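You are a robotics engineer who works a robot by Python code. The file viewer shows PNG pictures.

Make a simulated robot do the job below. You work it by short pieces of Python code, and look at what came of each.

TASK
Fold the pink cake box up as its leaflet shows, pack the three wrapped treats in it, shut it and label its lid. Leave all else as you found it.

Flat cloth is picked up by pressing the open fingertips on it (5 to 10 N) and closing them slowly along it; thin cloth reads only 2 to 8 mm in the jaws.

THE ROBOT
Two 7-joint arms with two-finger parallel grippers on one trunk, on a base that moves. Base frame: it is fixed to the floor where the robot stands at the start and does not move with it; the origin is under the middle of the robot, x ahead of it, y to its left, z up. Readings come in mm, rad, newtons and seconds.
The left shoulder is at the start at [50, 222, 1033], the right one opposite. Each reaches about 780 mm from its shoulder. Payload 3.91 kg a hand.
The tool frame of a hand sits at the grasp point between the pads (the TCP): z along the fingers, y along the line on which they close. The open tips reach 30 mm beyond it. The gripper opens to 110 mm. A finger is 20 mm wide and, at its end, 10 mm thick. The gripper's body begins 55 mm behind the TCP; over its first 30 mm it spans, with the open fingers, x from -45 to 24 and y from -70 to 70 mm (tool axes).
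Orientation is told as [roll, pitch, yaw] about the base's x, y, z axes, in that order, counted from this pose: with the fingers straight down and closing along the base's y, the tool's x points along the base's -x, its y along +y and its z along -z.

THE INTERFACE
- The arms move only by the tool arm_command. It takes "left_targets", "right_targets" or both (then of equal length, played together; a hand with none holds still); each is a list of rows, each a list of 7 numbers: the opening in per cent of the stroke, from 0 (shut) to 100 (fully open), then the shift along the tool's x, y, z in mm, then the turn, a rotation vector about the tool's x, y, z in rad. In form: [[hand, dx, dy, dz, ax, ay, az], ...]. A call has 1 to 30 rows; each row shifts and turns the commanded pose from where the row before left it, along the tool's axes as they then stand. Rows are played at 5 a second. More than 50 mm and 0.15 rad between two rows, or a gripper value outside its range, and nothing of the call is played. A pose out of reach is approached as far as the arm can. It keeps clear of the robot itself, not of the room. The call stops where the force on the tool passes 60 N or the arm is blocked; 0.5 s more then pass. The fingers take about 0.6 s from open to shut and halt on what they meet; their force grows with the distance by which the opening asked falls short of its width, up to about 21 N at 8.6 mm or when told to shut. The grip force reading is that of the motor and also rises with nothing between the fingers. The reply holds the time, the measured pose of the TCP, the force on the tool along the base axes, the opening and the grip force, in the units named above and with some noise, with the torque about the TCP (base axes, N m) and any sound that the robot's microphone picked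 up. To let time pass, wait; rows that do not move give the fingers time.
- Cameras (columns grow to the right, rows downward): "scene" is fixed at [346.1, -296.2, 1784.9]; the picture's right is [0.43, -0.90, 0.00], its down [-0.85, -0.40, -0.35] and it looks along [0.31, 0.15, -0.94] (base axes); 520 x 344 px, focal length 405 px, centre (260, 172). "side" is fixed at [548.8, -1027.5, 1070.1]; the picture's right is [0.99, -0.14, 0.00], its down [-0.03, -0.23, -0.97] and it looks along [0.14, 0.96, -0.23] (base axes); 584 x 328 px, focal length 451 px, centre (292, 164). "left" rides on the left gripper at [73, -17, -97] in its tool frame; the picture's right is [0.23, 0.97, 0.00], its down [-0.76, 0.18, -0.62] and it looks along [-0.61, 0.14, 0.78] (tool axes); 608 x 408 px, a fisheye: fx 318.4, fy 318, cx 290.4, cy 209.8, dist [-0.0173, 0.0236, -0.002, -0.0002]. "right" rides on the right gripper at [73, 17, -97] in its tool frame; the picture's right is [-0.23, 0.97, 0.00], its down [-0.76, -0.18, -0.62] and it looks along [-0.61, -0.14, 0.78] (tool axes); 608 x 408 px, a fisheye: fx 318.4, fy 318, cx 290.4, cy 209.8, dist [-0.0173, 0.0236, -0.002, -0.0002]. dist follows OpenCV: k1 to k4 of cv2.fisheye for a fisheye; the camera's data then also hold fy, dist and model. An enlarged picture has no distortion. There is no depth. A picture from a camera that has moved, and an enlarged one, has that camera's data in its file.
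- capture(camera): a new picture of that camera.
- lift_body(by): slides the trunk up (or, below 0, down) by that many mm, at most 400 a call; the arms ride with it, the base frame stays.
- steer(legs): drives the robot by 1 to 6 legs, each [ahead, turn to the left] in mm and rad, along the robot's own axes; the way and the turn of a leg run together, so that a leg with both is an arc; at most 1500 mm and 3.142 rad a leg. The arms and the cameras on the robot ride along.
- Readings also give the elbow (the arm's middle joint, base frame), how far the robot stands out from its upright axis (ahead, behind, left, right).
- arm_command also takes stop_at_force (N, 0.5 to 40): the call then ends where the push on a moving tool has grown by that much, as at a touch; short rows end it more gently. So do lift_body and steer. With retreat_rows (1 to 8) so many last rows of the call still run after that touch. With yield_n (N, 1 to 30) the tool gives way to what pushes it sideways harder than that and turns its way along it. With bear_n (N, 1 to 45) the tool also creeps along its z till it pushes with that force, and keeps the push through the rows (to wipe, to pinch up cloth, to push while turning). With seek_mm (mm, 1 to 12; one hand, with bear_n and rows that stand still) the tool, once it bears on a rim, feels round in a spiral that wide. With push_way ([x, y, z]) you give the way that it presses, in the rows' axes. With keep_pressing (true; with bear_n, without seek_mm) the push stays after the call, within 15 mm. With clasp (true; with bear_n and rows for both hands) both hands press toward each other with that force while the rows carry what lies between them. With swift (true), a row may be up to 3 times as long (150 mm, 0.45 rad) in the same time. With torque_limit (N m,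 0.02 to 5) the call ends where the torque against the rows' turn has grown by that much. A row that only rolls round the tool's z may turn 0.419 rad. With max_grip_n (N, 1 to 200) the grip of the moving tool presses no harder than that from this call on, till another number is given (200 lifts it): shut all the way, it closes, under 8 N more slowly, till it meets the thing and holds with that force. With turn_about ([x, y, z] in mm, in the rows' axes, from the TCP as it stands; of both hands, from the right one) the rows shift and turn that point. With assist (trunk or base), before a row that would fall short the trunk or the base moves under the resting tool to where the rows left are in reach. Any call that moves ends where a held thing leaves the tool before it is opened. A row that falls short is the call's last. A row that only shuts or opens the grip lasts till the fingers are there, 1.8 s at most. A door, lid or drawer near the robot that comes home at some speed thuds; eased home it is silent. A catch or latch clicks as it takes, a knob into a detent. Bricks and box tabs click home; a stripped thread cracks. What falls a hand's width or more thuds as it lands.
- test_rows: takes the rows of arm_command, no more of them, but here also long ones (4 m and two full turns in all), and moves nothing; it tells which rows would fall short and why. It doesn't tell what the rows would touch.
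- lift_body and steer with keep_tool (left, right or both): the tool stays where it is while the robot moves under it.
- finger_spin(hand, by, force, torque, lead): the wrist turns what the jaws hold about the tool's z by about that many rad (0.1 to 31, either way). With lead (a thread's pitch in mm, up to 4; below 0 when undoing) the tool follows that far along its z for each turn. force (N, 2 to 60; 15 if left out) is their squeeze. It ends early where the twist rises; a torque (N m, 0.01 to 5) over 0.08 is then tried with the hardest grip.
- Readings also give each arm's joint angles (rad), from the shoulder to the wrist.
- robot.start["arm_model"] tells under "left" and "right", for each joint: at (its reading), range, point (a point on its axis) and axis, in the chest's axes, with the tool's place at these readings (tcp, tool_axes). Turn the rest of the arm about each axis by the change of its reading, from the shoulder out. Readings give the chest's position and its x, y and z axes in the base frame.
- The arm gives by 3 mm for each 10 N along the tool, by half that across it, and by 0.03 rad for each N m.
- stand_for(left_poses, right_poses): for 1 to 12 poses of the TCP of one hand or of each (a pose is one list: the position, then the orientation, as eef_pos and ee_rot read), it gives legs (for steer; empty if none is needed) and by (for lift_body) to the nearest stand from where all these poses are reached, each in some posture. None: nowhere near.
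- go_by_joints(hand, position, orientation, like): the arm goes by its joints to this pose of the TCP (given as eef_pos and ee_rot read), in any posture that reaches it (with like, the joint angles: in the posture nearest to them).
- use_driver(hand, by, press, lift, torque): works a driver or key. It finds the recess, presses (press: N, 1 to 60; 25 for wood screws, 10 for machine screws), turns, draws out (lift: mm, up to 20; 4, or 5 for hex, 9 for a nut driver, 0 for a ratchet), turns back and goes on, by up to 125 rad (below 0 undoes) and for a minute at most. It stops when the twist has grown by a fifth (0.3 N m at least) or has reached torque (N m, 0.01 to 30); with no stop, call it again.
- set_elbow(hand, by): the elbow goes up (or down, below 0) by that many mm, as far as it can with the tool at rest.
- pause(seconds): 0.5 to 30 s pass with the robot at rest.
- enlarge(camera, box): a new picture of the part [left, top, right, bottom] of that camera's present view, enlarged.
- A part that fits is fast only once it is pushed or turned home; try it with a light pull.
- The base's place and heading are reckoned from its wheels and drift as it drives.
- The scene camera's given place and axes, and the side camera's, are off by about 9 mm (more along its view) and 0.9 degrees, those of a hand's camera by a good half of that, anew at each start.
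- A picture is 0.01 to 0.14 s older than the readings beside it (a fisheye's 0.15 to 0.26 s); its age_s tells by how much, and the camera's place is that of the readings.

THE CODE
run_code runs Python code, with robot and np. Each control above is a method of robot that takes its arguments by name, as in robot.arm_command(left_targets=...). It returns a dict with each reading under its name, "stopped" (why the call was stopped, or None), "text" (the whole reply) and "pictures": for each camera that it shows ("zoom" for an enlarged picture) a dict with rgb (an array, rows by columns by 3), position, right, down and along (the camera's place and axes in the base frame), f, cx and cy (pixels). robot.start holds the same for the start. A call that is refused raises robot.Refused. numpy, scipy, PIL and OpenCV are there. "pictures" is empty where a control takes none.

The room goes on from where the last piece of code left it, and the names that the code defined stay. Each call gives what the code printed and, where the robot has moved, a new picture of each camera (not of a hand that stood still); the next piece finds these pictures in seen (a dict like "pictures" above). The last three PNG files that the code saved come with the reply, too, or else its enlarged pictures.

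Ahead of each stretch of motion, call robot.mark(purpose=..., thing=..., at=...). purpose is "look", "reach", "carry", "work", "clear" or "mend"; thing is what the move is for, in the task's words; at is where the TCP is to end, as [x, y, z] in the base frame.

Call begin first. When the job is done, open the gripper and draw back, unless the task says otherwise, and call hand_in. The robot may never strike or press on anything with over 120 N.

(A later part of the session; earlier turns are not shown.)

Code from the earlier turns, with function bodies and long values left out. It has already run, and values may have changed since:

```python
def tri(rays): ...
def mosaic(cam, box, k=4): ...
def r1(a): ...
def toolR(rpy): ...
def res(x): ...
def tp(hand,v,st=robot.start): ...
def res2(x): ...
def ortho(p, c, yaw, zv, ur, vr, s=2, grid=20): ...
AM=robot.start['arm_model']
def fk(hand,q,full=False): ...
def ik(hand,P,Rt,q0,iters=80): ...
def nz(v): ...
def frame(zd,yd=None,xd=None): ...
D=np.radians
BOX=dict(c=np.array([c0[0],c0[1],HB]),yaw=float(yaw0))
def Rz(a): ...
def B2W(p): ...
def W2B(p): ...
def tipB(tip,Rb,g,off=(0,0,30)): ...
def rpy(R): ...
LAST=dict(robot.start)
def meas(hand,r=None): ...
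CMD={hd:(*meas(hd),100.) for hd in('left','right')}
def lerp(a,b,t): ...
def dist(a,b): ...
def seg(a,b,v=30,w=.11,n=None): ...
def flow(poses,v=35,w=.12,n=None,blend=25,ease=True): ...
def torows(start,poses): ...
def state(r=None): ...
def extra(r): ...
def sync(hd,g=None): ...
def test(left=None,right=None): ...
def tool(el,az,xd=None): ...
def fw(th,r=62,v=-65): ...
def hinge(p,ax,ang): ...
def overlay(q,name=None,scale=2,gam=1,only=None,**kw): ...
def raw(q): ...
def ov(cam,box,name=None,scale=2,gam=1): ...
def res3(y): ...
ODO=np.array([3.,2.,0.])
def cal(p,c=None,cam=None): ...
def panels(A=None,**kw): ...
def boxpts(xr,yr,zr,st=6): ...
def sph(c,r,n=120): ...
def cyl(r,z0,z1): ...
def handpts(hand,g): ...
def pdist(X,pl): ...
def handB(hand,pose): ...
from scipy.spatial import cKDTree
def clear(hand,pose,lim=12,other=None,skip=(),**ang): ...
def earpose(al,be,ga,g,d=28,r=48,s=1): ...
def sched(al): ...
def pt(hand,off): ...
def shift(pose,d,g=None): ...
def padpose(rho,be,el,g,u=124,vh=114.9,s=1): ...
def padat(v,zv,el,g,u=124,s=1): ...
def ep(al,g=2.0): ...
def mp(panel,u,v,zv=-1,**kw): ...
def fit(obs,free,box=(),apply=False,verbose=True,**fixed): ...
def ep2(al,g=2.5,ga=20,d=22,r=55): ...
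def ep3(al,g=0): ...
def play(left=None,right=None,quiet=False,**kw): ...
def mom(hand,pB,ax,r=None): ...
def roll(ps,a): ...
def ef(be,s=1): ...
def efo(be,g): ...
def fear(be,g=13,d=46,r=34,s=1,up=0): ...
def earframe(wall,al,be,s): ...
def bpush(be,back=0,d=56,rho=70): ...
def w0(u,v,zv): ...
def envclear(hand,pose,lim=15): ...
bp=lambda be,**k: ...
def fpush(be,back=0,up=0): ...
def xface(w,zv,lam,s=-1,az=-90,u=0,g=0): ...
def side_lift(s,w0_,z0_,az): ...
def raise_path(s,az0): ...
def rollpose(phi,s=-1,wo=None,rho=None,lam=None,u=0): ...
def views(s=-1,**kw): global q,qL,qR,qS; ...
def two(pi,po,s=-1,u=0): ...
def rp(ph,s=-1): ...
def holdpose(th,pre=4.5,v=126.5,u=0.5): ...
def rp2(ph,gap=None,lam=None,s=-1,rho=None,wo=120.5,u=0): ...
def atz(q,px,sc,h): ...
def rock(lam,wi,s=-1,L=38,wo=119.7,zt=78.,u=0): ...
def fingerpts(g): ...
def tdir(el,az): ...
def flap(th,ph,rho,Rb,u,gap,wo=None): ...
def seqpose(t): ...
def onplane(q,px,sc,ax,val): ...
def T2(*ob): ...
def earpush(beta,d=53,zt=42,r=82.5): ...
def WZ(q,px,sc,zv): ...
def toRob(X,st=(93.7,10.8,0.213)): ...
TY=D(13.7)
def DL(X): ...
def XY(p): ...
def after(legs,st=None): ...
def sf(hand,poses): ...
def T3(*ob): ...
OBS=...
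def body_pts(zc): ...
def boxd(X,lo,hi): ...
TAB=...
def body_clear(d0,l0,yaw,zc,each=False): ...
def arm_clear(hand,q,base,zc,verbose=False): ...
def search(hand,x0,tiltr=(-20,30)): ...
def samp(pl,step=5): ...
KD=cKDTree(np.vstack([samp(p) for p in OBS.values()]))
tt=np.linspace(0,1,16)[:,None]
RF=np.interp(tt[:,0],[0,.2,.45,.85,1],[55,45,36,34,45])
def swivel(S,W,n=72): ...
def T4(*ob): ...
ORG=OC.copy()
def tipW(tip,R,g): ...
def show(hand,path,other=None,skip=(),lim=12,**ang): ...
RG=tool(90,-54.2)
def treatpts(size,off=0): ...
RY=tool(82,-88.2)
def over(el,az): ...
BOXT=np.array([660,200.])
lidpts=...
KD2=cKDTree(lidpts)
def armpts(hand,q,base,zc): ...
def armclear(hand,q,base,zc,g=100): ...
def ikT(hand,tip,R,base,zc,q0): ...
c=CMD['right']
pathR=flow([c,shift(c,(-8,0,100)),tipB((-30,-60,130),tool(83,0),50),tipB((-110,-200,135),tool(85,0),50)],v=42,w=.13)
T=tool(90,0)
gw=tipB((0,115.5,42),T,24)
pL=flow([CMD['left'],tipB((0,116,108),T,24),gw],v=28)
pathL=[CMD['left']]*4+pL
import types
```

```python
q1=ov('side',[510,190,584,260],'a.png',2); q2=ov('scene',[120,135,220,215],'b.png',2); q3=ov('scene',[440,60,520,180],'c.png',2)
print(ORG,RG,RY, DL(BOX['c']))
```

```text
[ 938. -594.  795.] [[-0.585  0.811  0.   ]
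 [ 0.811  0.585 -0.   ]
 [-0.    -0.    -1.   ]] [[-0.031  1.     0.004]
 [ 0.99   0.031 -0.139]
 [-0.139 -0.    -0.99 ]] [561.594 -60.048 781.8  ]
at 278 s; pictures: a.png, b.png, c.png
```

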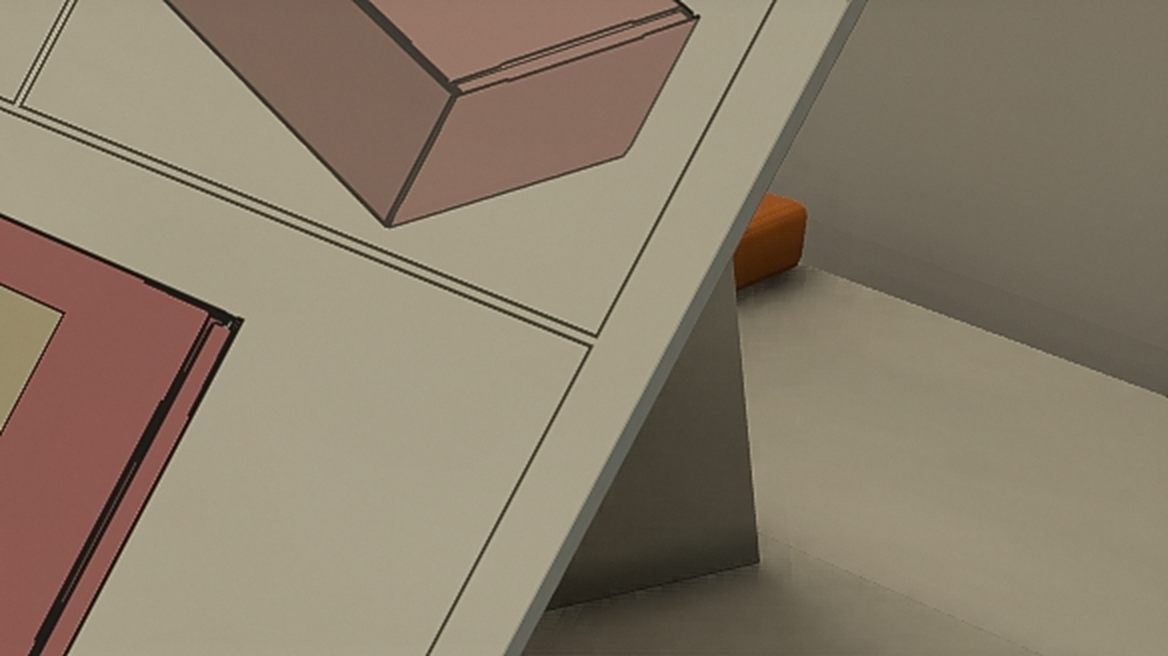

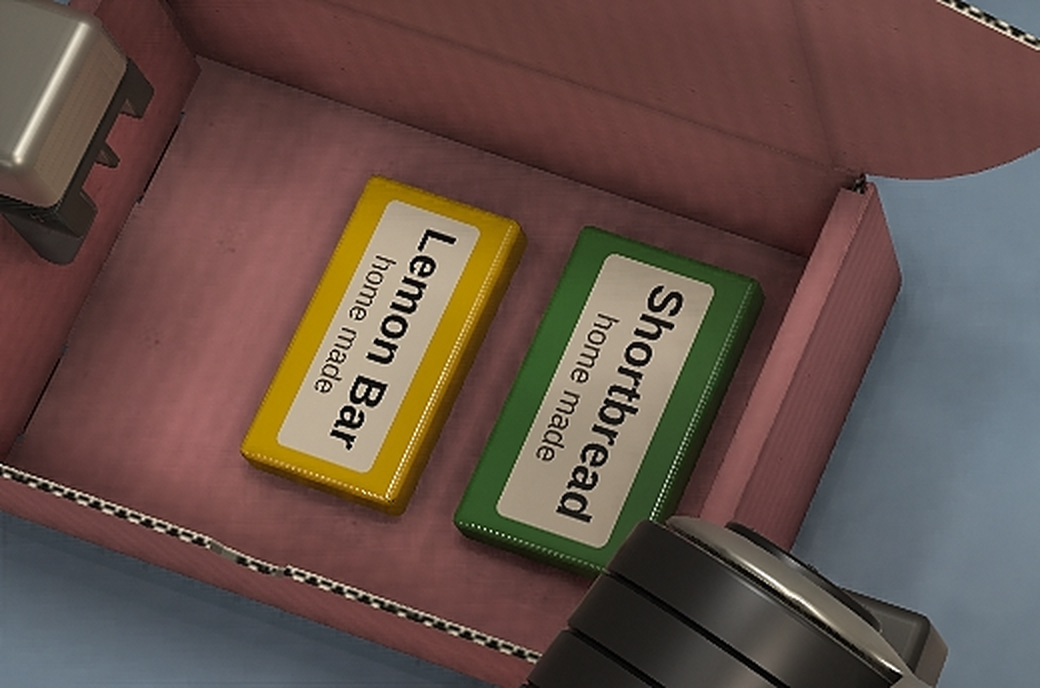

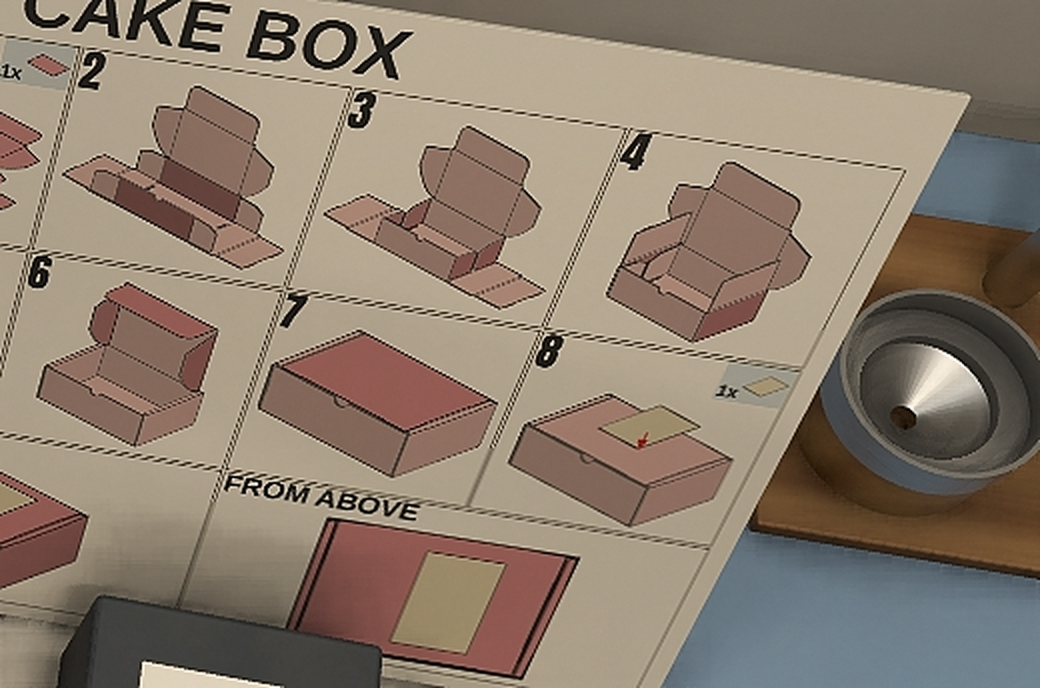

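```python
c0=BOX['c']+Rz(BOX['yaw'])@[0,-1.5,0]; y0=BOX['yaw']
c1=XY([660,200,c0[2]]); y1=TY
P0,R0_=meas('left')
offP=(P0-c0)@Rz(y0); offR=Rz(y0).T@CMD['left'][1]
def atbox(t):
    c=c0+(c1-c0)*t; y=y0+(y1-y0)*t
    return (c+Rz(y)@(offP+[0,0,1.0]),Rz(y)@offR,0.)
path=flow([CMD['left']]+[atbox(t) for t in (.1,.3,.5,.7,1)],v=24,blend=20)
test(left=path)
robot.mark(purpose='carry',thing='pink cake box',at=path[-1][0].round().tolist())
r=play(left=path)
if not r['stopped']:
    BOX['c']=c1.copy(); BOX['yaw']=y1; state()
```

```text
left 13 every row is in reach
left joints allow a turn about the tool's z of: [3.316, -2.618] | stops so far: 1, the hardest at 62 N
left tipB [ 43.  384.5  42.8] F_B [-1.  -0.4 -0.3] T [0.01, 0.0, -0.15] gap 9.2 gf 20.8 off cmd [-2.6 -0.4  0.6] 0.005 q [1.363, 0.721, -1.569, 0.993, 1.517, -1.377, 0.302]
right tipB [-110.3 -200.3  135.9] F_B [-0.   0.5 -0.3] T [-0.07, -0.01, -0.01] gap 55.4 gf 0.1 off cmd [-0.4 -0.4  0.9] 0.005 q [1.482, 1.115, -1.529, 2.318, -1.712, 1.546, -1.834]
left tipB [ -2.6 114.9  42.8] F_B [-1.1 -0.2 -0.3] T [0.01, 0.0, -0.15] gap 9.2 gf 20.8 off cmd [-2.6 -0.1  0.6] 0.005 q [1.363, 0.721, -1.569, 0.993, 1.517, -1.377, 0.302]
right tipB [-235.4 -443.2  135.9] F_B [ 0.   0.5 -0.3] T [-0.07, -0.01, -0.01] gap 55.4 gf 0.1 off cmd [-0.4 -0.3  0.9] 0.005 q [1.482, 1.115, -1.529, 2.318, -1.712, 1.546, -1.834]
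at 281 s; pictures: scene, left, side
```

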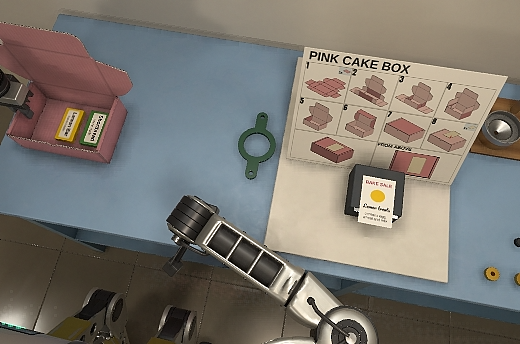

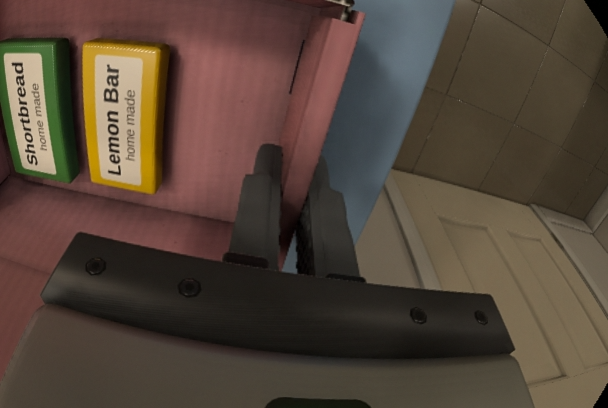

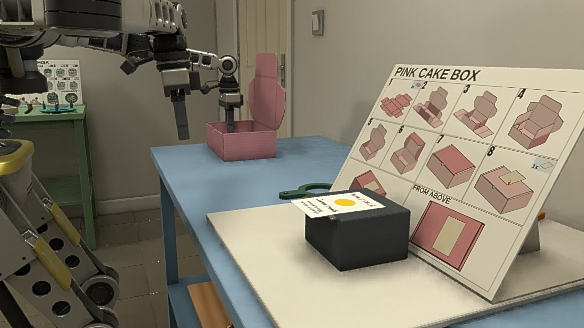

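```python
st=LAST['robot x, y, heading']; 
def tabst(st=None):
    st=st or LAST['robot x, y, heading']; p=DL([st[0]-ODO[0]*0,st[1],0]); return (p[0],p[1],st[2]-TY)
print(tabst())
legs=[[0,-1.126],[262,0]]; s2=after(legs); b2=tabst(s2); print(s2,b2,np.degrees(b2[2]))
for zc in (1150,1100,1050): print(zc,body_clear(*b2,zc,True))
print(TAB)
# travel pose
Rr=Rz(st[2]); tipT=np.array([st[0],st[1],0])+Rr@[222,449,967]; RT=Rr@tool(90,86)
up=shift(CMD['left'],(0,0,0),24)
pth=flow([up,shift(up,(0,0,62)),tipW(tipT,RT,0)],v=45,w=.13,blend=40)
test(left=pth)
q=np.array(LAST['left_joint angles'])
for p in pth:
    q,e1,e2,mg=ikT('left',DL(p[0]+30*p[1][:,2]),Rz(TY).T@p[1],tabst(),1150,q)
    print(DL(p[0]+30*p[1][:,2]).round(),round(p[2]),q.round(2),round(e1,1),round(mg,2),clear('left',p,15))
qT=q
```

```text
(np.float64(93.59200452128813), np.float64(-11.699003790373894), np.float64(-0.026110107523223153))
(np.float64(253.88011375180088), np.float64(-196.5314524100483), -0.9129999999999999) (np.float64(200.11085626808526), np.float64(-251.06845510474662), np.float64(-1.1521101075232232)) -66.01104669544416
1150 [ 32.  56.  19. 265. 267.  65.]
1100 [ 32.  56.  19. 243. 267.  62.]
1050 [ 32.  56.  19. 220. 267.  44.]
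[((406, -1700, 742), (1028, 390, 780)), ((430, -1650, 680), (460, 370, 745)), ((430, -1650, 280), (1000, 370, 306)), ((430, -682, 0), (470, -640, 745)), ((430, 330, 0), (470, 372, 745)), ((470, -1600, 306), (1000, 300, 360))]
left 14 every row is in reach
[660. 315. 846.] 24 [ 1.35  0.74 -1.46  1.04  1.45 -1.46  0.33] 0.0 0.55 f+/feL 11, f+/beL 11, f+/oL 9, f+/sL 9, f-/feL 13, f-/beL 13, f-/sL 9, f-/iL 9
[652. 318. 884.] 24 [ 1.44  0.79 -1.5   1.13  1.5  -1.51  0.39] 0.0 0.49 
[626. 327. 894.] 22 [ 1.47  0.9  -1.52  1.29  1.52 -1.52  0.57] 0.0 0.49 
[598. 337. 901.] 19 [ 1.48  1.01 -1.53  1.44  1.53 -1.53  0.73] 0.0 0.48 
[569. 347. 908.] 17 [ 1.48  1.11 -1.52  1.57  1.53 -1.54  0.89] 0.0 0.47 
[541. 357. 915.] 15 [ 1.48  1.21 -1.5   1.69  1.54 -1.56  1.03] 0.0 0.45 
[512. 367. 922.] 13 [ 1.46  1.31 -1.46  1.8   1.54 -1.58  1.16] 0.0 0.43 
[484. 377. 929.] 11 [ 1.4   1.42 -1.39  1.9   1.55 -1.59  1.29] 0.0 0.41 
[455. 387. 936.] 9 [ 1.3   1.52 -1.27  1.99  1.57 -1.6   1.4 ] 0.0 0.4 
[427. 397. 943.] 7 [ 1.1   1.63 -1.08  2.06  1.61 -1.58  1.5 ] 0.0 0.43 
[398. 406. 950.] 5 [ 0.78  1.81 -0.82  2.13  1.7  -1.46  1.57] 0.0 0.38 
[370. 416. 957.] 3 [ 0.68  2.   -0.81  2.19  1.8  -1.32  1.61] 0.0 0.32 
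[341. 426. 964.] 1 [ 0.81  2.1  -0.94  2.24  1.82 -1.31  1.66] 0.0 0.28 
[327. 431. 967.] 0 [ 0.89  2.14 -1.01  2.26  1.83 -1.33  1.69] 0.0 0.26
at 281 s; pictures: scene, side
```

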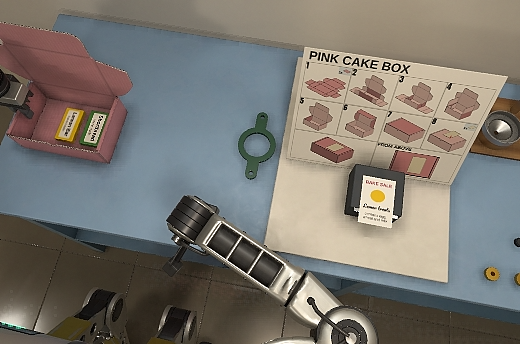

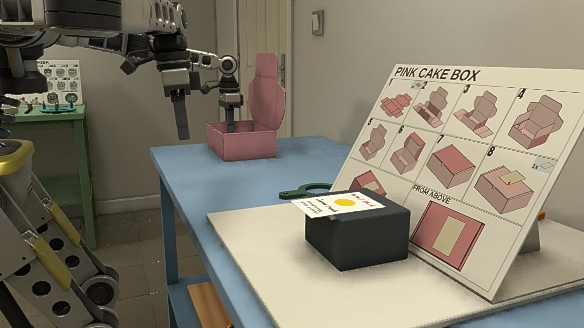

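```python
def TP(tip,R,g): return tipW(XY(tip),Rz(TY)@R,g)     # table-frame pose -> wheel frame
def chk(path,base,zc,q,every=1,hand='left'):
    worst=99
    for i,p in enumerate(path):
        tip=DL(p[0]+30*p[1][:,2]); R=Rz(TY).T@p[1]
        q,e1,e2,mg=ikT(hand,tip,R,base,zc,q); c,W=armclear(hand,q,base,zc,p[2]); worst=min(worst,min(c.values()))
        if i%every==0 or i==len(path)-1: print(tip.round(),round(p[2]),q.round(2),round(e1,1),round(mg,2),'elb',W[3].round(),'wr',W[5].round(),round(np.linalg.norm(W[5]-W[1])),c)
    return q,worst
way=[TP((700,-270,867),tool(90,20),0),TP((840,-250,850),over(85,-110),0),TP((915,-330,838),over(60,-88),0),TP((948,-455,852),over(40,-90),0),TP((945,-540,840),over(32,-85),60),TP((940,-590,825),over(28,-79),100),TP((940,-606,802),over(27,-79),100)]
pp=flow(way,v=35,w=.12,blend=40)
q,w=chk(pp,b2,1050,qT)
print(OBS.shape if hasattr(OBS,'shape') else type(OBS), RF)
```

```text
[ 709. -269.  866.] 0 [ 0.9   2.14 -1.03  2.22  1.83 -1.33  1.71] 0.0 0.29 elb [ 617.   -2. 1149.] wr [ 710. -268. 1086.] 295 {'body/leaf': 47, 'neck/leaf': 81, 'f-/leaf': 83}
[ 727. -266.  864.] 0 [ 0.9   2.13 -1.05  2.15  1.84 -1.32  1.75] 0.0 0.36 elb [ 620.   -4. 1147.] wr [ 730. -263. 1084.] 313 {'body/leaf': 41, 'neck/leaf': 74, 'f-/leaf': 81}
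[ 746. -263.  861.] 0 [ 0.89  2.11 -1.06  2.08  1.85 -1.31  1.8 ] 0.0 0.44 elb [ 623.   -7. 1145.] wr [ 750. -258. 1081.] 332 {'body/leaf': 37, 'neck/leaf': 70, 'cam/leaf': 78}
[ 764. -261.  859.] 0 [ 0.87  2.1  -1.07  2.    1.86 -1.31  1.85] 0.0 0.47 elb [ 628.  -10. 1143.] wr [ 769. -253. 1079.] 350 {'body/leaf': 44, 'cam/leaf': 57, 'neck/leaf': 69}
[ 783. -258.  857.] 0 [ 0.86  2.07 -1.07  1.92  1.88 -1.3   1.91] 0.0 0.49 elb [ 632.  -14. 1141.] wr [ 788. -248. 1077.] 368 {'cam/leaf': 38, 'body/leaf': 57, 'neck/leaf': 71}
[ 801. -255.  855.] 0 [ 0.85  2.05 -1.08  1.84  1.89 -1.3   1.96] 0.0 0.52 elb [ 638.  -18. 1138.] wr [ 807. -243. 1074.] 386 {'cam/leaf': 27, 'neck/leaf': 75, 'body/leaf': 76}
[ 820. -253.  852.] 0 [ 0.83  2.02 -1.08  1.76  1.91 -1.3   2.01] 0.0 0.54 elb [ 643.  -23. 1134.] wr [ 826. -238. 1072.] 405 {'cam/leaf': 25, 'neck/leaf': 82, 'fore/leaf': 82}
[ 837. -253.  850.] 0 [ 0.8   1.99 -1.06  1.67  1.92 -1.3   2.07] 0.0 0.58 elb [ 650.  -30. 1130.] wr [ 844. -235. 1069.] 422 {'cam/leaf': 34, 'fore/leaf': 85, 'neck/leaf': 86}
[ 853. -264.  847.] 0 [ 0.86  1.95 -1.1   1.59  1.95 -1.28  2.09] 0.0 0.62 elb [ 656.  -32. 1117.] wr [ 860. -229. 1064.] 438 {'cam/leaf': 45, 'neck/leaf': 93, 'fore/leaf': 93}
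[ 868. -280.  845.] 0 [ 0.95  1.9  -1.15  1.52  1.98 -1.25  2.11] 0.0 0.67 elb [ 662.  -36. 1102.] wr [ 875. -226. 1058.] 452 {'cam/leaf': 58, 'body/wall': 87, 'neck/leaf': 97}
[ 883. -296.  842.] 0 [ 1.04  1.85 -1.22  1.45  2.01 -1.21  2.13] 0.0 0.71 elb [ 668.  -40. 1089.] wr [ 888. -223. 1050.] 465 {'cam/leaf': 71, 'body/wall': 74, 'fore/wall': 95}
[ 898. -312.  840.] 0 [ 1.13  1.81 -1.3   1.39  2.05 -1.17  2.15] 0.0 0.75 elb [ 673.  -46. 1077.] wr [ 899. -221. 1041.] 476 {'body/wall': 62, 'fore/wall': 84, 'cam/leaf': 86}
[ 912. -331.  839.] 0 [ 1.2   1.77 -1.37  1.33  2.1  -1.11  2.17] 0.0 0.76 elb [ 679.  -53. 1069.] wr [ 909. -223. 1031.] 486 {'body/wall': 51, 'fore/wall': 74, 'neck/wall': 76}
[ 924. -364.  841.] 0 [ 1.24  1.7  -1.4   1.25  2.19 -1.06  2.11] 0.0 0.67 elb [ 688.  -70. 1060.] wr [ 921. -236. 1021.] 499 {'body/wall': 39, 'fore/wall': 62, 'neck/wall': 64}
[ 933. -398.  845.] 0 [ 1.18  1.63 -1.35  1.16  2.29 -1.01  2.04] 0.0 0.57 elb [ 698.  -89. 1053.] wr [ 931. -254. 1012.] 511 {'body/wall': 30, 'fore/wall': 52, 'neck/wall': 54}
[ 942. -432.  849.] 0 [ 0.95  1.54 -1.1   1.07  2.37 -0.99  1.97] 0.0 0.49 elb [ 706. -111. 1041.] wr [ 941. -273. 1001.] 524 {'body/wall': 20, 'fore/wall': 42, 'neck/wall': 45}
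[ 947. -467.  850.] 9 [ 0.52  1.39 -0.48  1.01  2.19 -1.02  2.01] 0.0 0.67 elb [ 708. -131. 1004.] wr [ 944. -296.  988.] 532 {'body/wall': 16, 'fore/wall': 39, 'neck/wall': 41}
[ 946. -501.  845.] 33 [ 0.45  1.17 -0.09  1.    1.82 -1.09  2.13] 0.0 0.87 elb [ 701. -159.  951.] wr [ 938. -323.  974.] 533 {'body/wall': 19, 'neck/wall': 45, 'fore/wall': 45}
[ 945. -535.  840.] 57 [ 0.51  1.02  0.02  0.99  1.62 -1.09  2.17] 0.0 0.84 elb [ 693. -189.  923.] wr [ 929. -350.  958.] 534 {'body/wall': 23, 'body/leaf': 28, 'f-/wall': 38}
[ 942. -568.  831.] 82 [ 0.53  0.88  0.12  1.01  1.44 -1.04  2.22] 0.0 0.78 elb [ 680. -216.  898.] wr [ 915. -379.  941.] 532 {'body/leaf': 20, 'f-/wall': 28, 'body/wall': 30}
[ 940. -596.  816.] 100 [ 0.59  0.71  0.25  0.98  1.23 -1.03  2.2 ] 0.0 0.8 elb [ 661. -252.  876.] wr [ 903. -405.  918.] 536 {'fore/leaf': 15, 'f-/wall': 22, 'body/leaf': 24}
[ 940. -606.  802.] 100 [ 0.64  0.61  0.39  0.92  1.1  -1.07  2.11] 0.0 0.88 elb [ 649. -279.  869.] wr [ 903. -414.  902.] 543 {'fore/leaf': -1, 'body/board': 14, 'f-/wall': 22}
<class 'dict'> [55.    51.667 48.333 45.    42.6   40.2   37.8   35.917 35.583 35.25  34.917 34.583 34.25  35.222 40.111 45.   ]
at 281 s; pictures: none, as the robot has not moved
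```

```python
sync('left')
up=(CMD['left'][0],CMD['left'][1],24.)
pth=[up,up]+flow([up,shift(up,(0,0,70)),shift(up,(-60,10,85),18),tipW(tipT,RT,0)],v=45,w=.13,blend=30)
for p in pth[:6]: print(W2B(p[0]+30*p[1][:,2]).round(),clear('left',p,12))
robot.mark(purpose='clear',thing='pink cake box',at=pth[-1][0].round().tolist())
r=play(left=pth); print(LAST['left_elbow'])
```

```text
[ -3. 115.  43.] f+/feL 11, f+/beL 11, f+/oL 9, f+/sL 9, f-/sL 9, f-/iL 9
[ -3. 115.  43.] f+/feL 11, f+/beL 11, f+/oL 9, f+/sL 9, f-/sL 9, f-/iL 9
[ -3. 115.  64.] f+/feL 11, f+/beL 11, f+/oL 9, f+/sL 9, f-/sL 9, f-/iL 9
[ -6. 115. 106.] 
[-43. 122. 123.] 
[-75. 130. 130.] 
left joints allow a turn about the tool's z of: [4.712, -1.222] | stops so far: 1, the hardest at 62 N
left tipB [-330.9  230.9  187.1] F_B [ 0.2  0.3 -0.3] T [0.01, 0.01, 0.01] gap 0.0 gf 16.7 off cmd [ 1.7 -0.6  1.9] 0.007 q [1.635, 2.002, -1.459, 2.248, 1.651, -1.717, 1.756]
right tipB [-235.4 -443.3  135.8] F_B [ 0.7 -0.7 -0.3] T [-0.02, 0.05, 0.0] gap 55.4 gf 0.1 off cmd [-0.4 -0.4  0.8] 0.005 q [1.464, 1.115, -1.508, 2.318, -1.712, 1.557, -1.834]
[-67.8, 483.3, 1144.9]
at 285 s; pictures: scene, left, side
```

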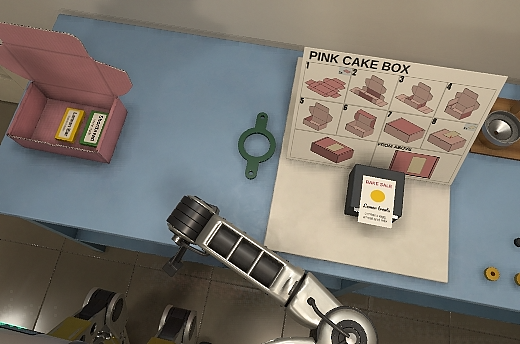

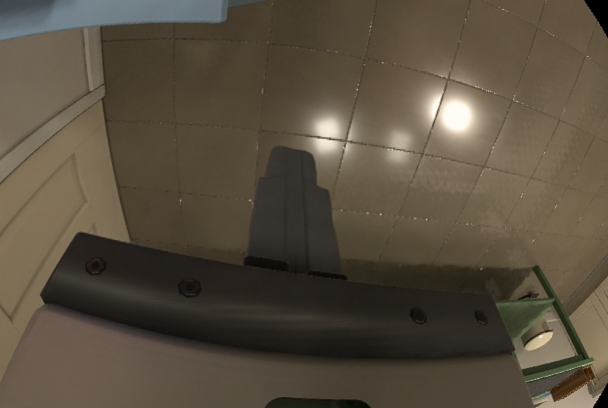

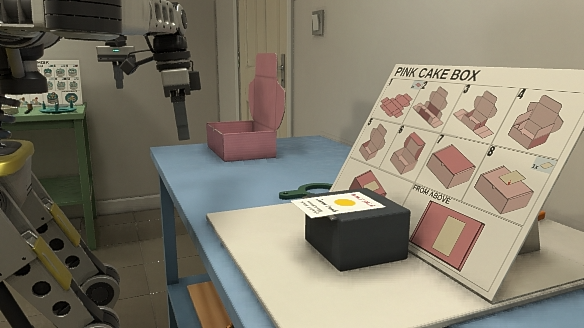

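```python
legs=[[0,-1.126],[252,0]]
s2=after(legs); tp=np.array([s2[0],s2[1],0])+Rz(s2[2])@[222,449,997]
robot.mark(purpose='reach',thing='third wrapped treat',at=tp.round().tolist())
r=robot.steer(legs=legs); LAST.update(r); sync('left'); sync('right'); extra(r); print(r['stopped'],LAST['robot x, y, heading'],LAST['chest position'],tabst(),np.degrees(tabst()[2])); state()
print(body_clear(*tabst(),1150,True))
```

```text
stops so far: 2, the hardest at 62 N | stopped in leg 2: the robot was blocked (the scanner: something stands in the base's way); the commanded pose is now the measured one
stopped in leg 2: the robot was blocked (the scanner: something stands in the base's way); the commanded pose is now the measured one [157.3, -72.2, -0.932] [153.0, -72.9, 1148.7] (np.float64(135.7249624296921), np.float64(-107.4004868399519), np.float64(-1.1711101075232233)) -67.09966650619273
left tipB [ -26.7 -341.2  187.3] F_B [0.1 0.4 0. ] T [-0.04, -0.01, 0.01] gap 0.0 gf 16.5 off cmd [0. 0. 0.] 0.0 q [1.634, 2.0, -1.457, 2.248, 1.651, -1.717, 1.756]
right tipB [-601.4 -707.5  135.3] F_B [-0.3  0.6 -0.6] T [0.0, 0.01, 0.02] gap 55.4 gf 0.1 off cmd [0. 0. 0.] 0.0 q [1.464, 1.115, -1.508, 2.318, -1.712, 1.557, -1.836]
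[ 95. 119.  78. 421. 221. 123.]
at 293 s; pictures: scene, right, left, side
```

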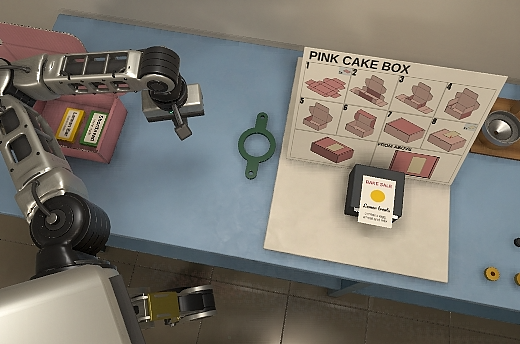

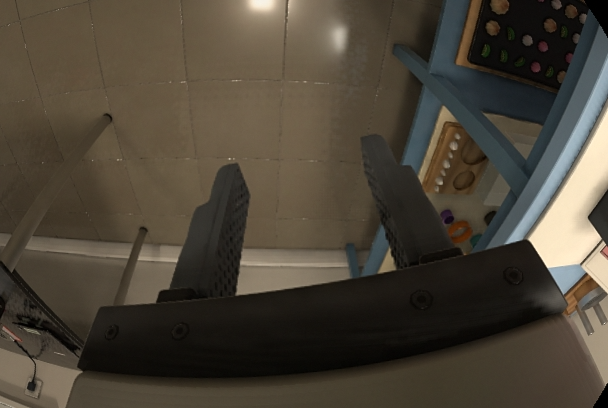

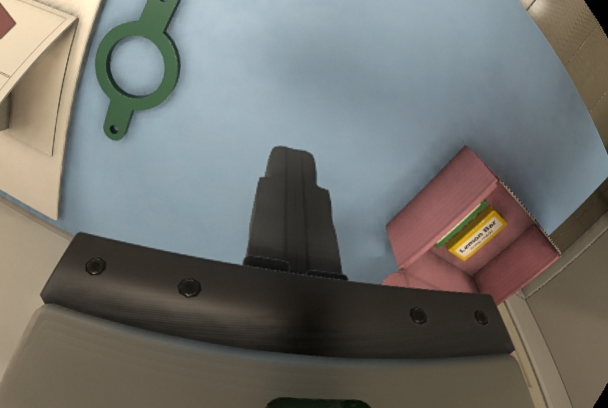

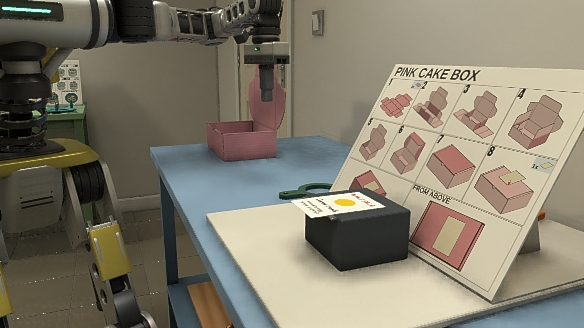

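```python
print(LAST['text'])
q1=ov('scene',[100,220,400,344],'a.png',2,gam=.55); q2=ov('right',[0,0,608,408],'b.png',2,gam=.7); q3=ov('side',[0,130,300,328],'c.png',2,gam=.6)
```

```text
t: 293.3
left_eef_pos: [648.5, 12.8, 999.1]
left_ee_rot: [-0.004, -0.005, 0.571]
left_contact_force: [0.0, 0.4, 0.0]
left_ft_torque: [-0.04, -0.01, 0.01]
left_finger_gap: 0.0
left_grasp_force: 16.5
left_joint angles: [1.634, 2.0, -1.457, 2.248, 1.651, -1.717, 1.756]
left_elbow: [525.1, 267.9, 1144.2]
right_eef_pos: [175.8, -476.9, 947.0]
right_ee_rot: [0.001, -0.088, -1.038]
right_contact_force: [-0.4, 0.5, -0.6]
right_ft_torque: [0.0, 0.01, 0.02]
right_finger_gap: 55.4
right_grasp_force: 0.1
right_joint angles: [1.464, 1.115, -1.508, 2.318, -1.712, 1.557, -1.836]
right_elbow: [-114.2, -516.4, 1136.5]
trunk travel left (down, up): [-391.0, 91.0]
robot x, y, heading: [157.3, -72.2, -0.932]
stands out: [379.0, 293.0, 557.0, 539.0]
chest position: [153.0, -72.9, 1148.7]
chest axes: [[0.5952, -0.8036, 0.0], [0.8036, 0.5952, 0.0], [0.0, 0.0, 1.0]]
stops so far: 2, the hardest at 62 N
stopped in leg 2: the robot was blocked (the scanner: something stands in the base's way); the commanded pose is now the measured one
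at 293 s; pictures: a.png, b.png, c.png
```

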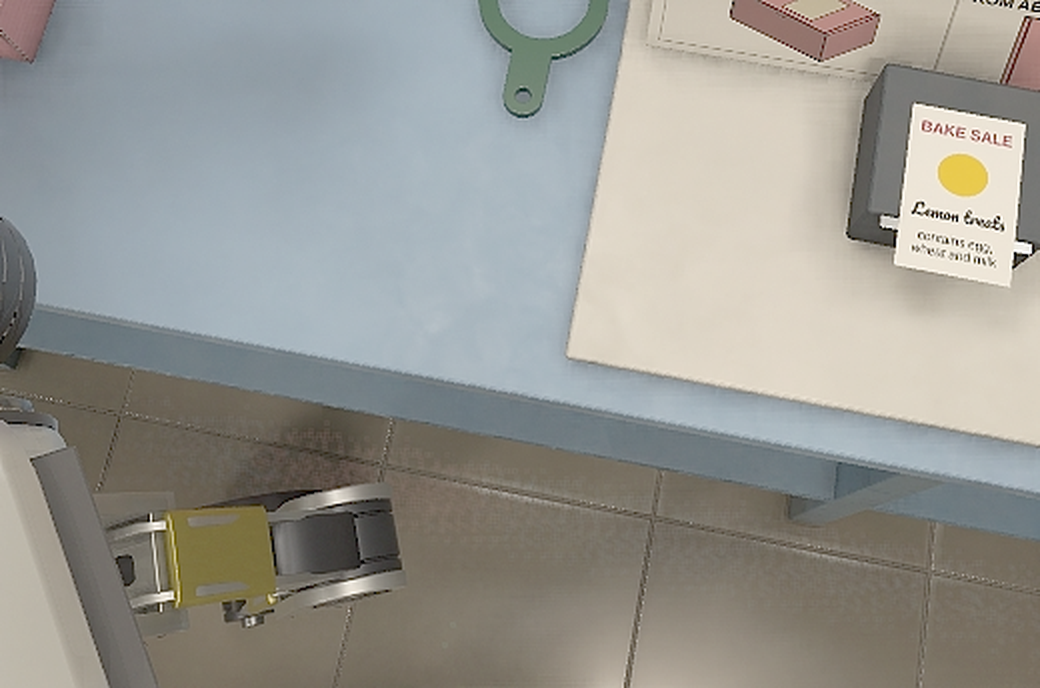

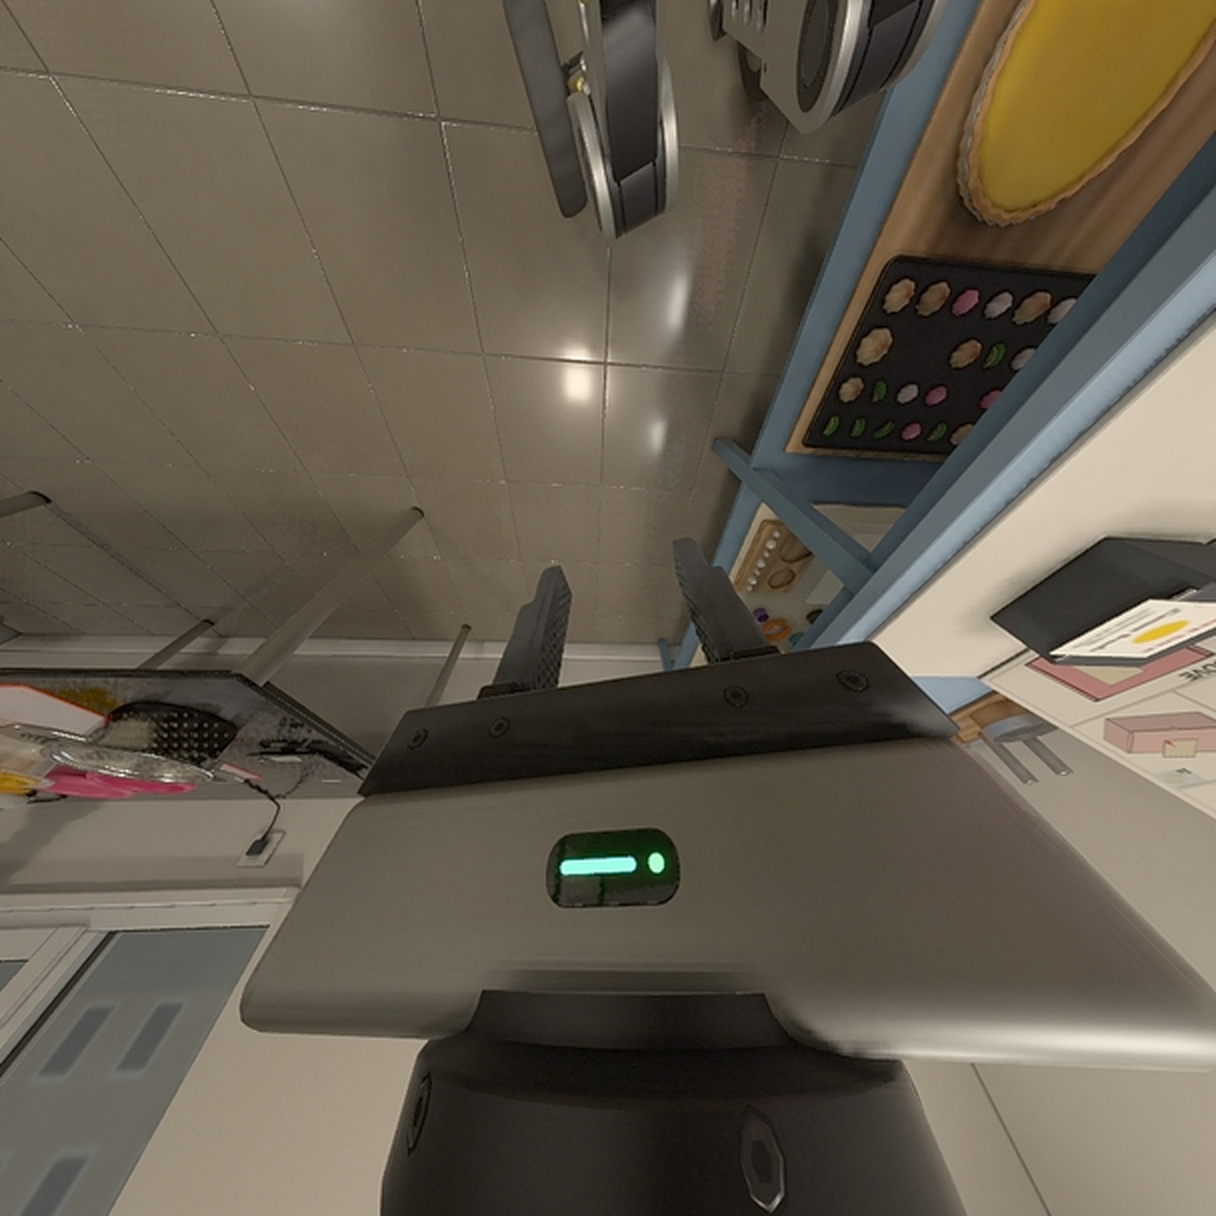

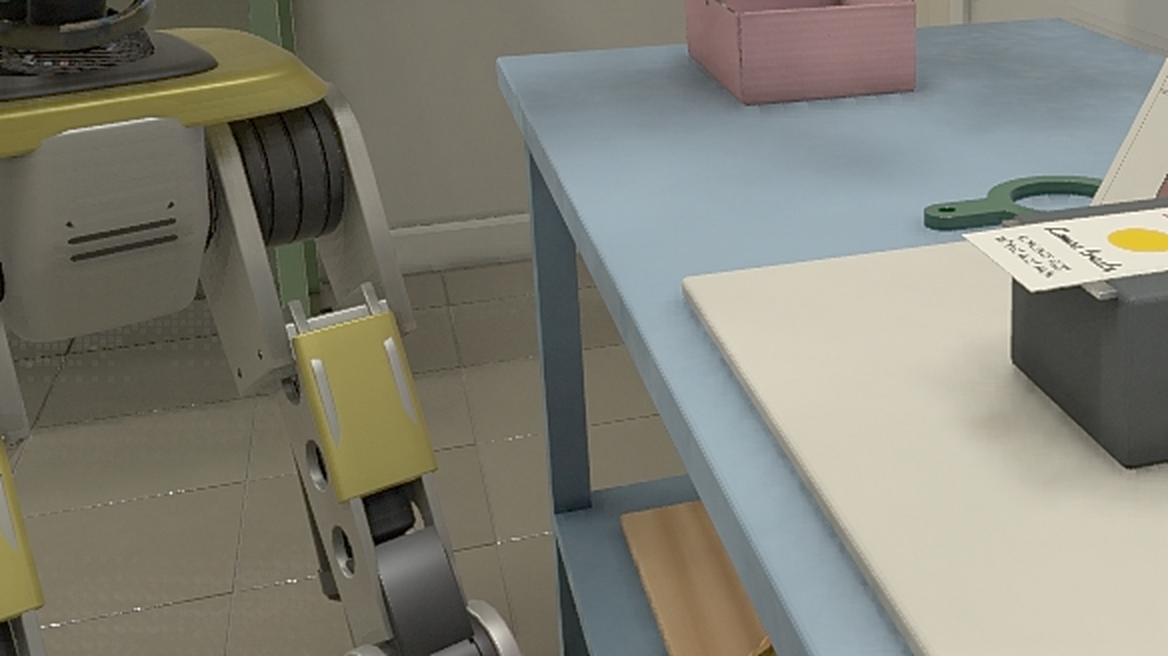

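```python
qL=ov('left',[0,0,200,260],'a.png',2,gam=.9); qS=ov('scene',[120,30,240,150],'b.png',2); qD=ov('side',[220,20,320,130],'c.png',2)
print(OBS.keys()); 
for k,v in OBS.items(): print(k,np.round(v).tolist())
S=np.array(AM['left']['point'][1]);E=np.array(AM['left']['point'][3]);Wp=np.array(AM['left']['point'][5]); print(np.linalg.norm(E-S),np.linalg.norm(Wp-E))
for q4 in (0.035,.2,.4,.6,.8,1.):
    q=np.array(LAST['left_joint angles']); q[3]=q4; pts=fk('left',q,True)[2]; print(q4,np.linalg.norm(pts[5]-pts[1]))
```

```text
dict_keys(['leaflet', 'strutL', 'strutR', 'disp'])
leaflet [[680.0, -369.0, 792.0], [681.0, -790.0, 792.0], [835.0, -790.0, 1056.0], [830.0, -367.0, 1056.0]]
strutL [[690.0, -455.0, 792.0], [868.0, -455.0, 792.0], [790.0, -455.0, 990.0]]
strutR [[690.0, -700.0, 792.0], [872.0, -700.0, 792.0], [790.0, -700.0, 990.0]]
disp [[664.0, -537.0, 865.0], [662.0, -655.0, 865.0], [515.0, -653.0, 865.0], [517.0, -534.0, 865.0]]
298.26795000468957 288.7306876658593
0.035 586.2448028443777
0.2 586.7006475622046
0.4 581.9057711393372
0.6 571.2982775970389
0.8 554.9842445415342
1.0 533.1268304808685
at 293 s; pictures: a.png, b.png, c.png
```

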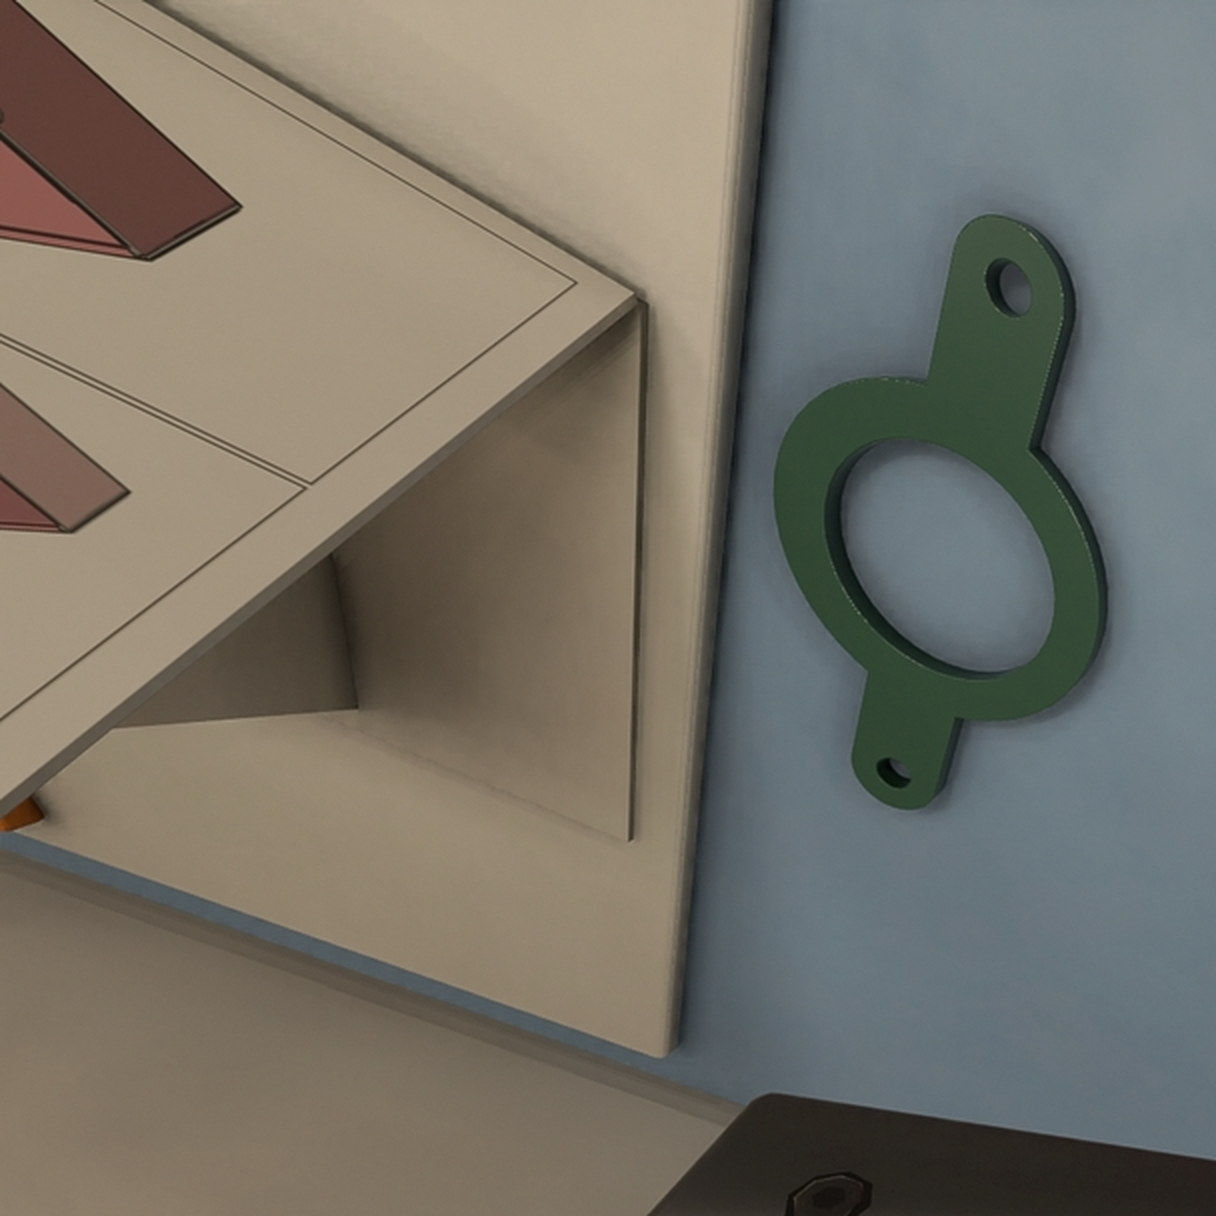

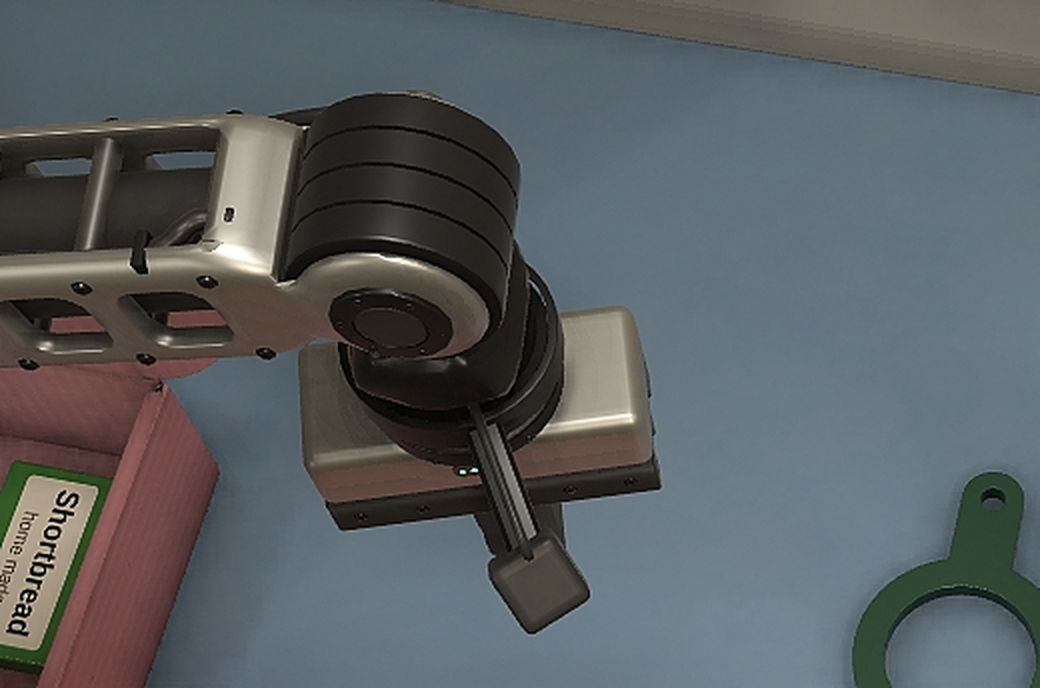

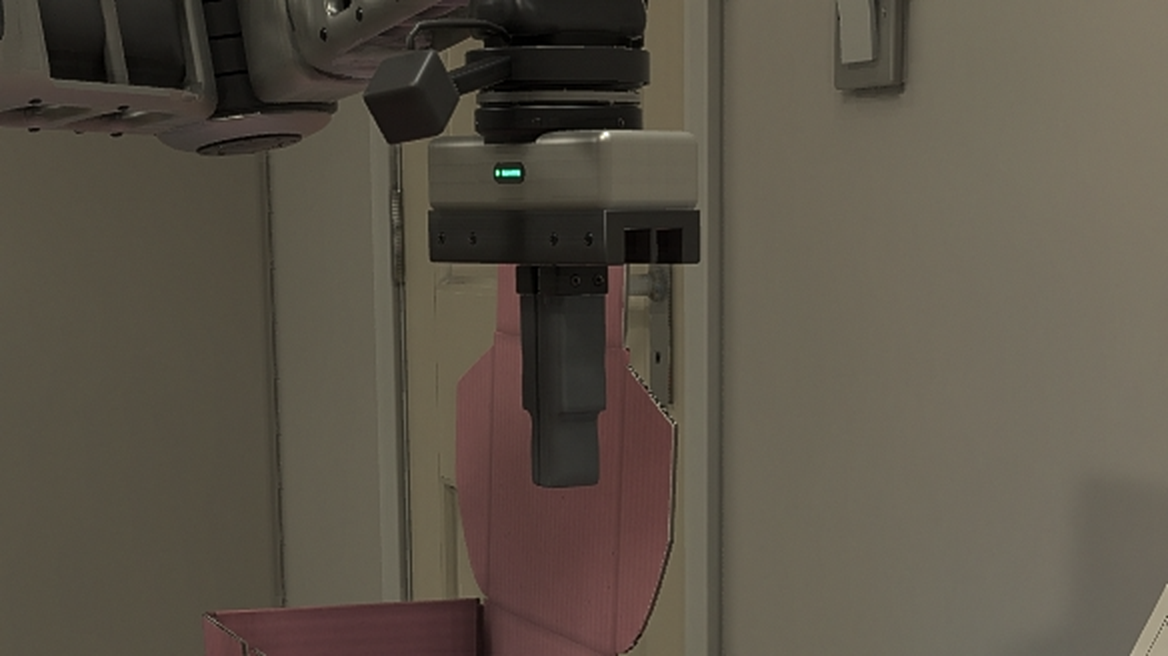

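```python
qS2=ov('scene',[230,45,330,185],'b.png',2)
print(qS2['rgb'].shape,qL['rgb'].shape)
for nm,px,zz in [('ring hole near',(1008,287),793),('ring hole far',(893,771),793),('leaf corner',(637,293),798),('plate front',(647,305),794),('plate rear',(632,839),794),('strut foot',(358,708),794),('board corner',(668,1057),792),('treat corner bottom',(44,817),792),('board edge',(745,0),792)]:
    print(nm,DL(WZ(qL,px,2,zz)).round(1))
```

```text
(344, 520, 3) (608, 608, 3)
ring hole near [ 621.9 -286.5  793. ]
ring hole far [ 782.1 -286.4  793. ]
leaf corner [ 675.1 -368.4  798. ]
plate front [ 678.  -368.5  794. ]
plate rear [ 864.6 -366.5  794. ]
strut foot [ 857.8 -450.1  794. ]
board corner [ 987.9 -349.5  792. ]
treat corner bottom [ 977.1 -560.1  792. ]
board edge [ 603.2 -352.7  792. ]
at 293 s; pictures: b.png
```

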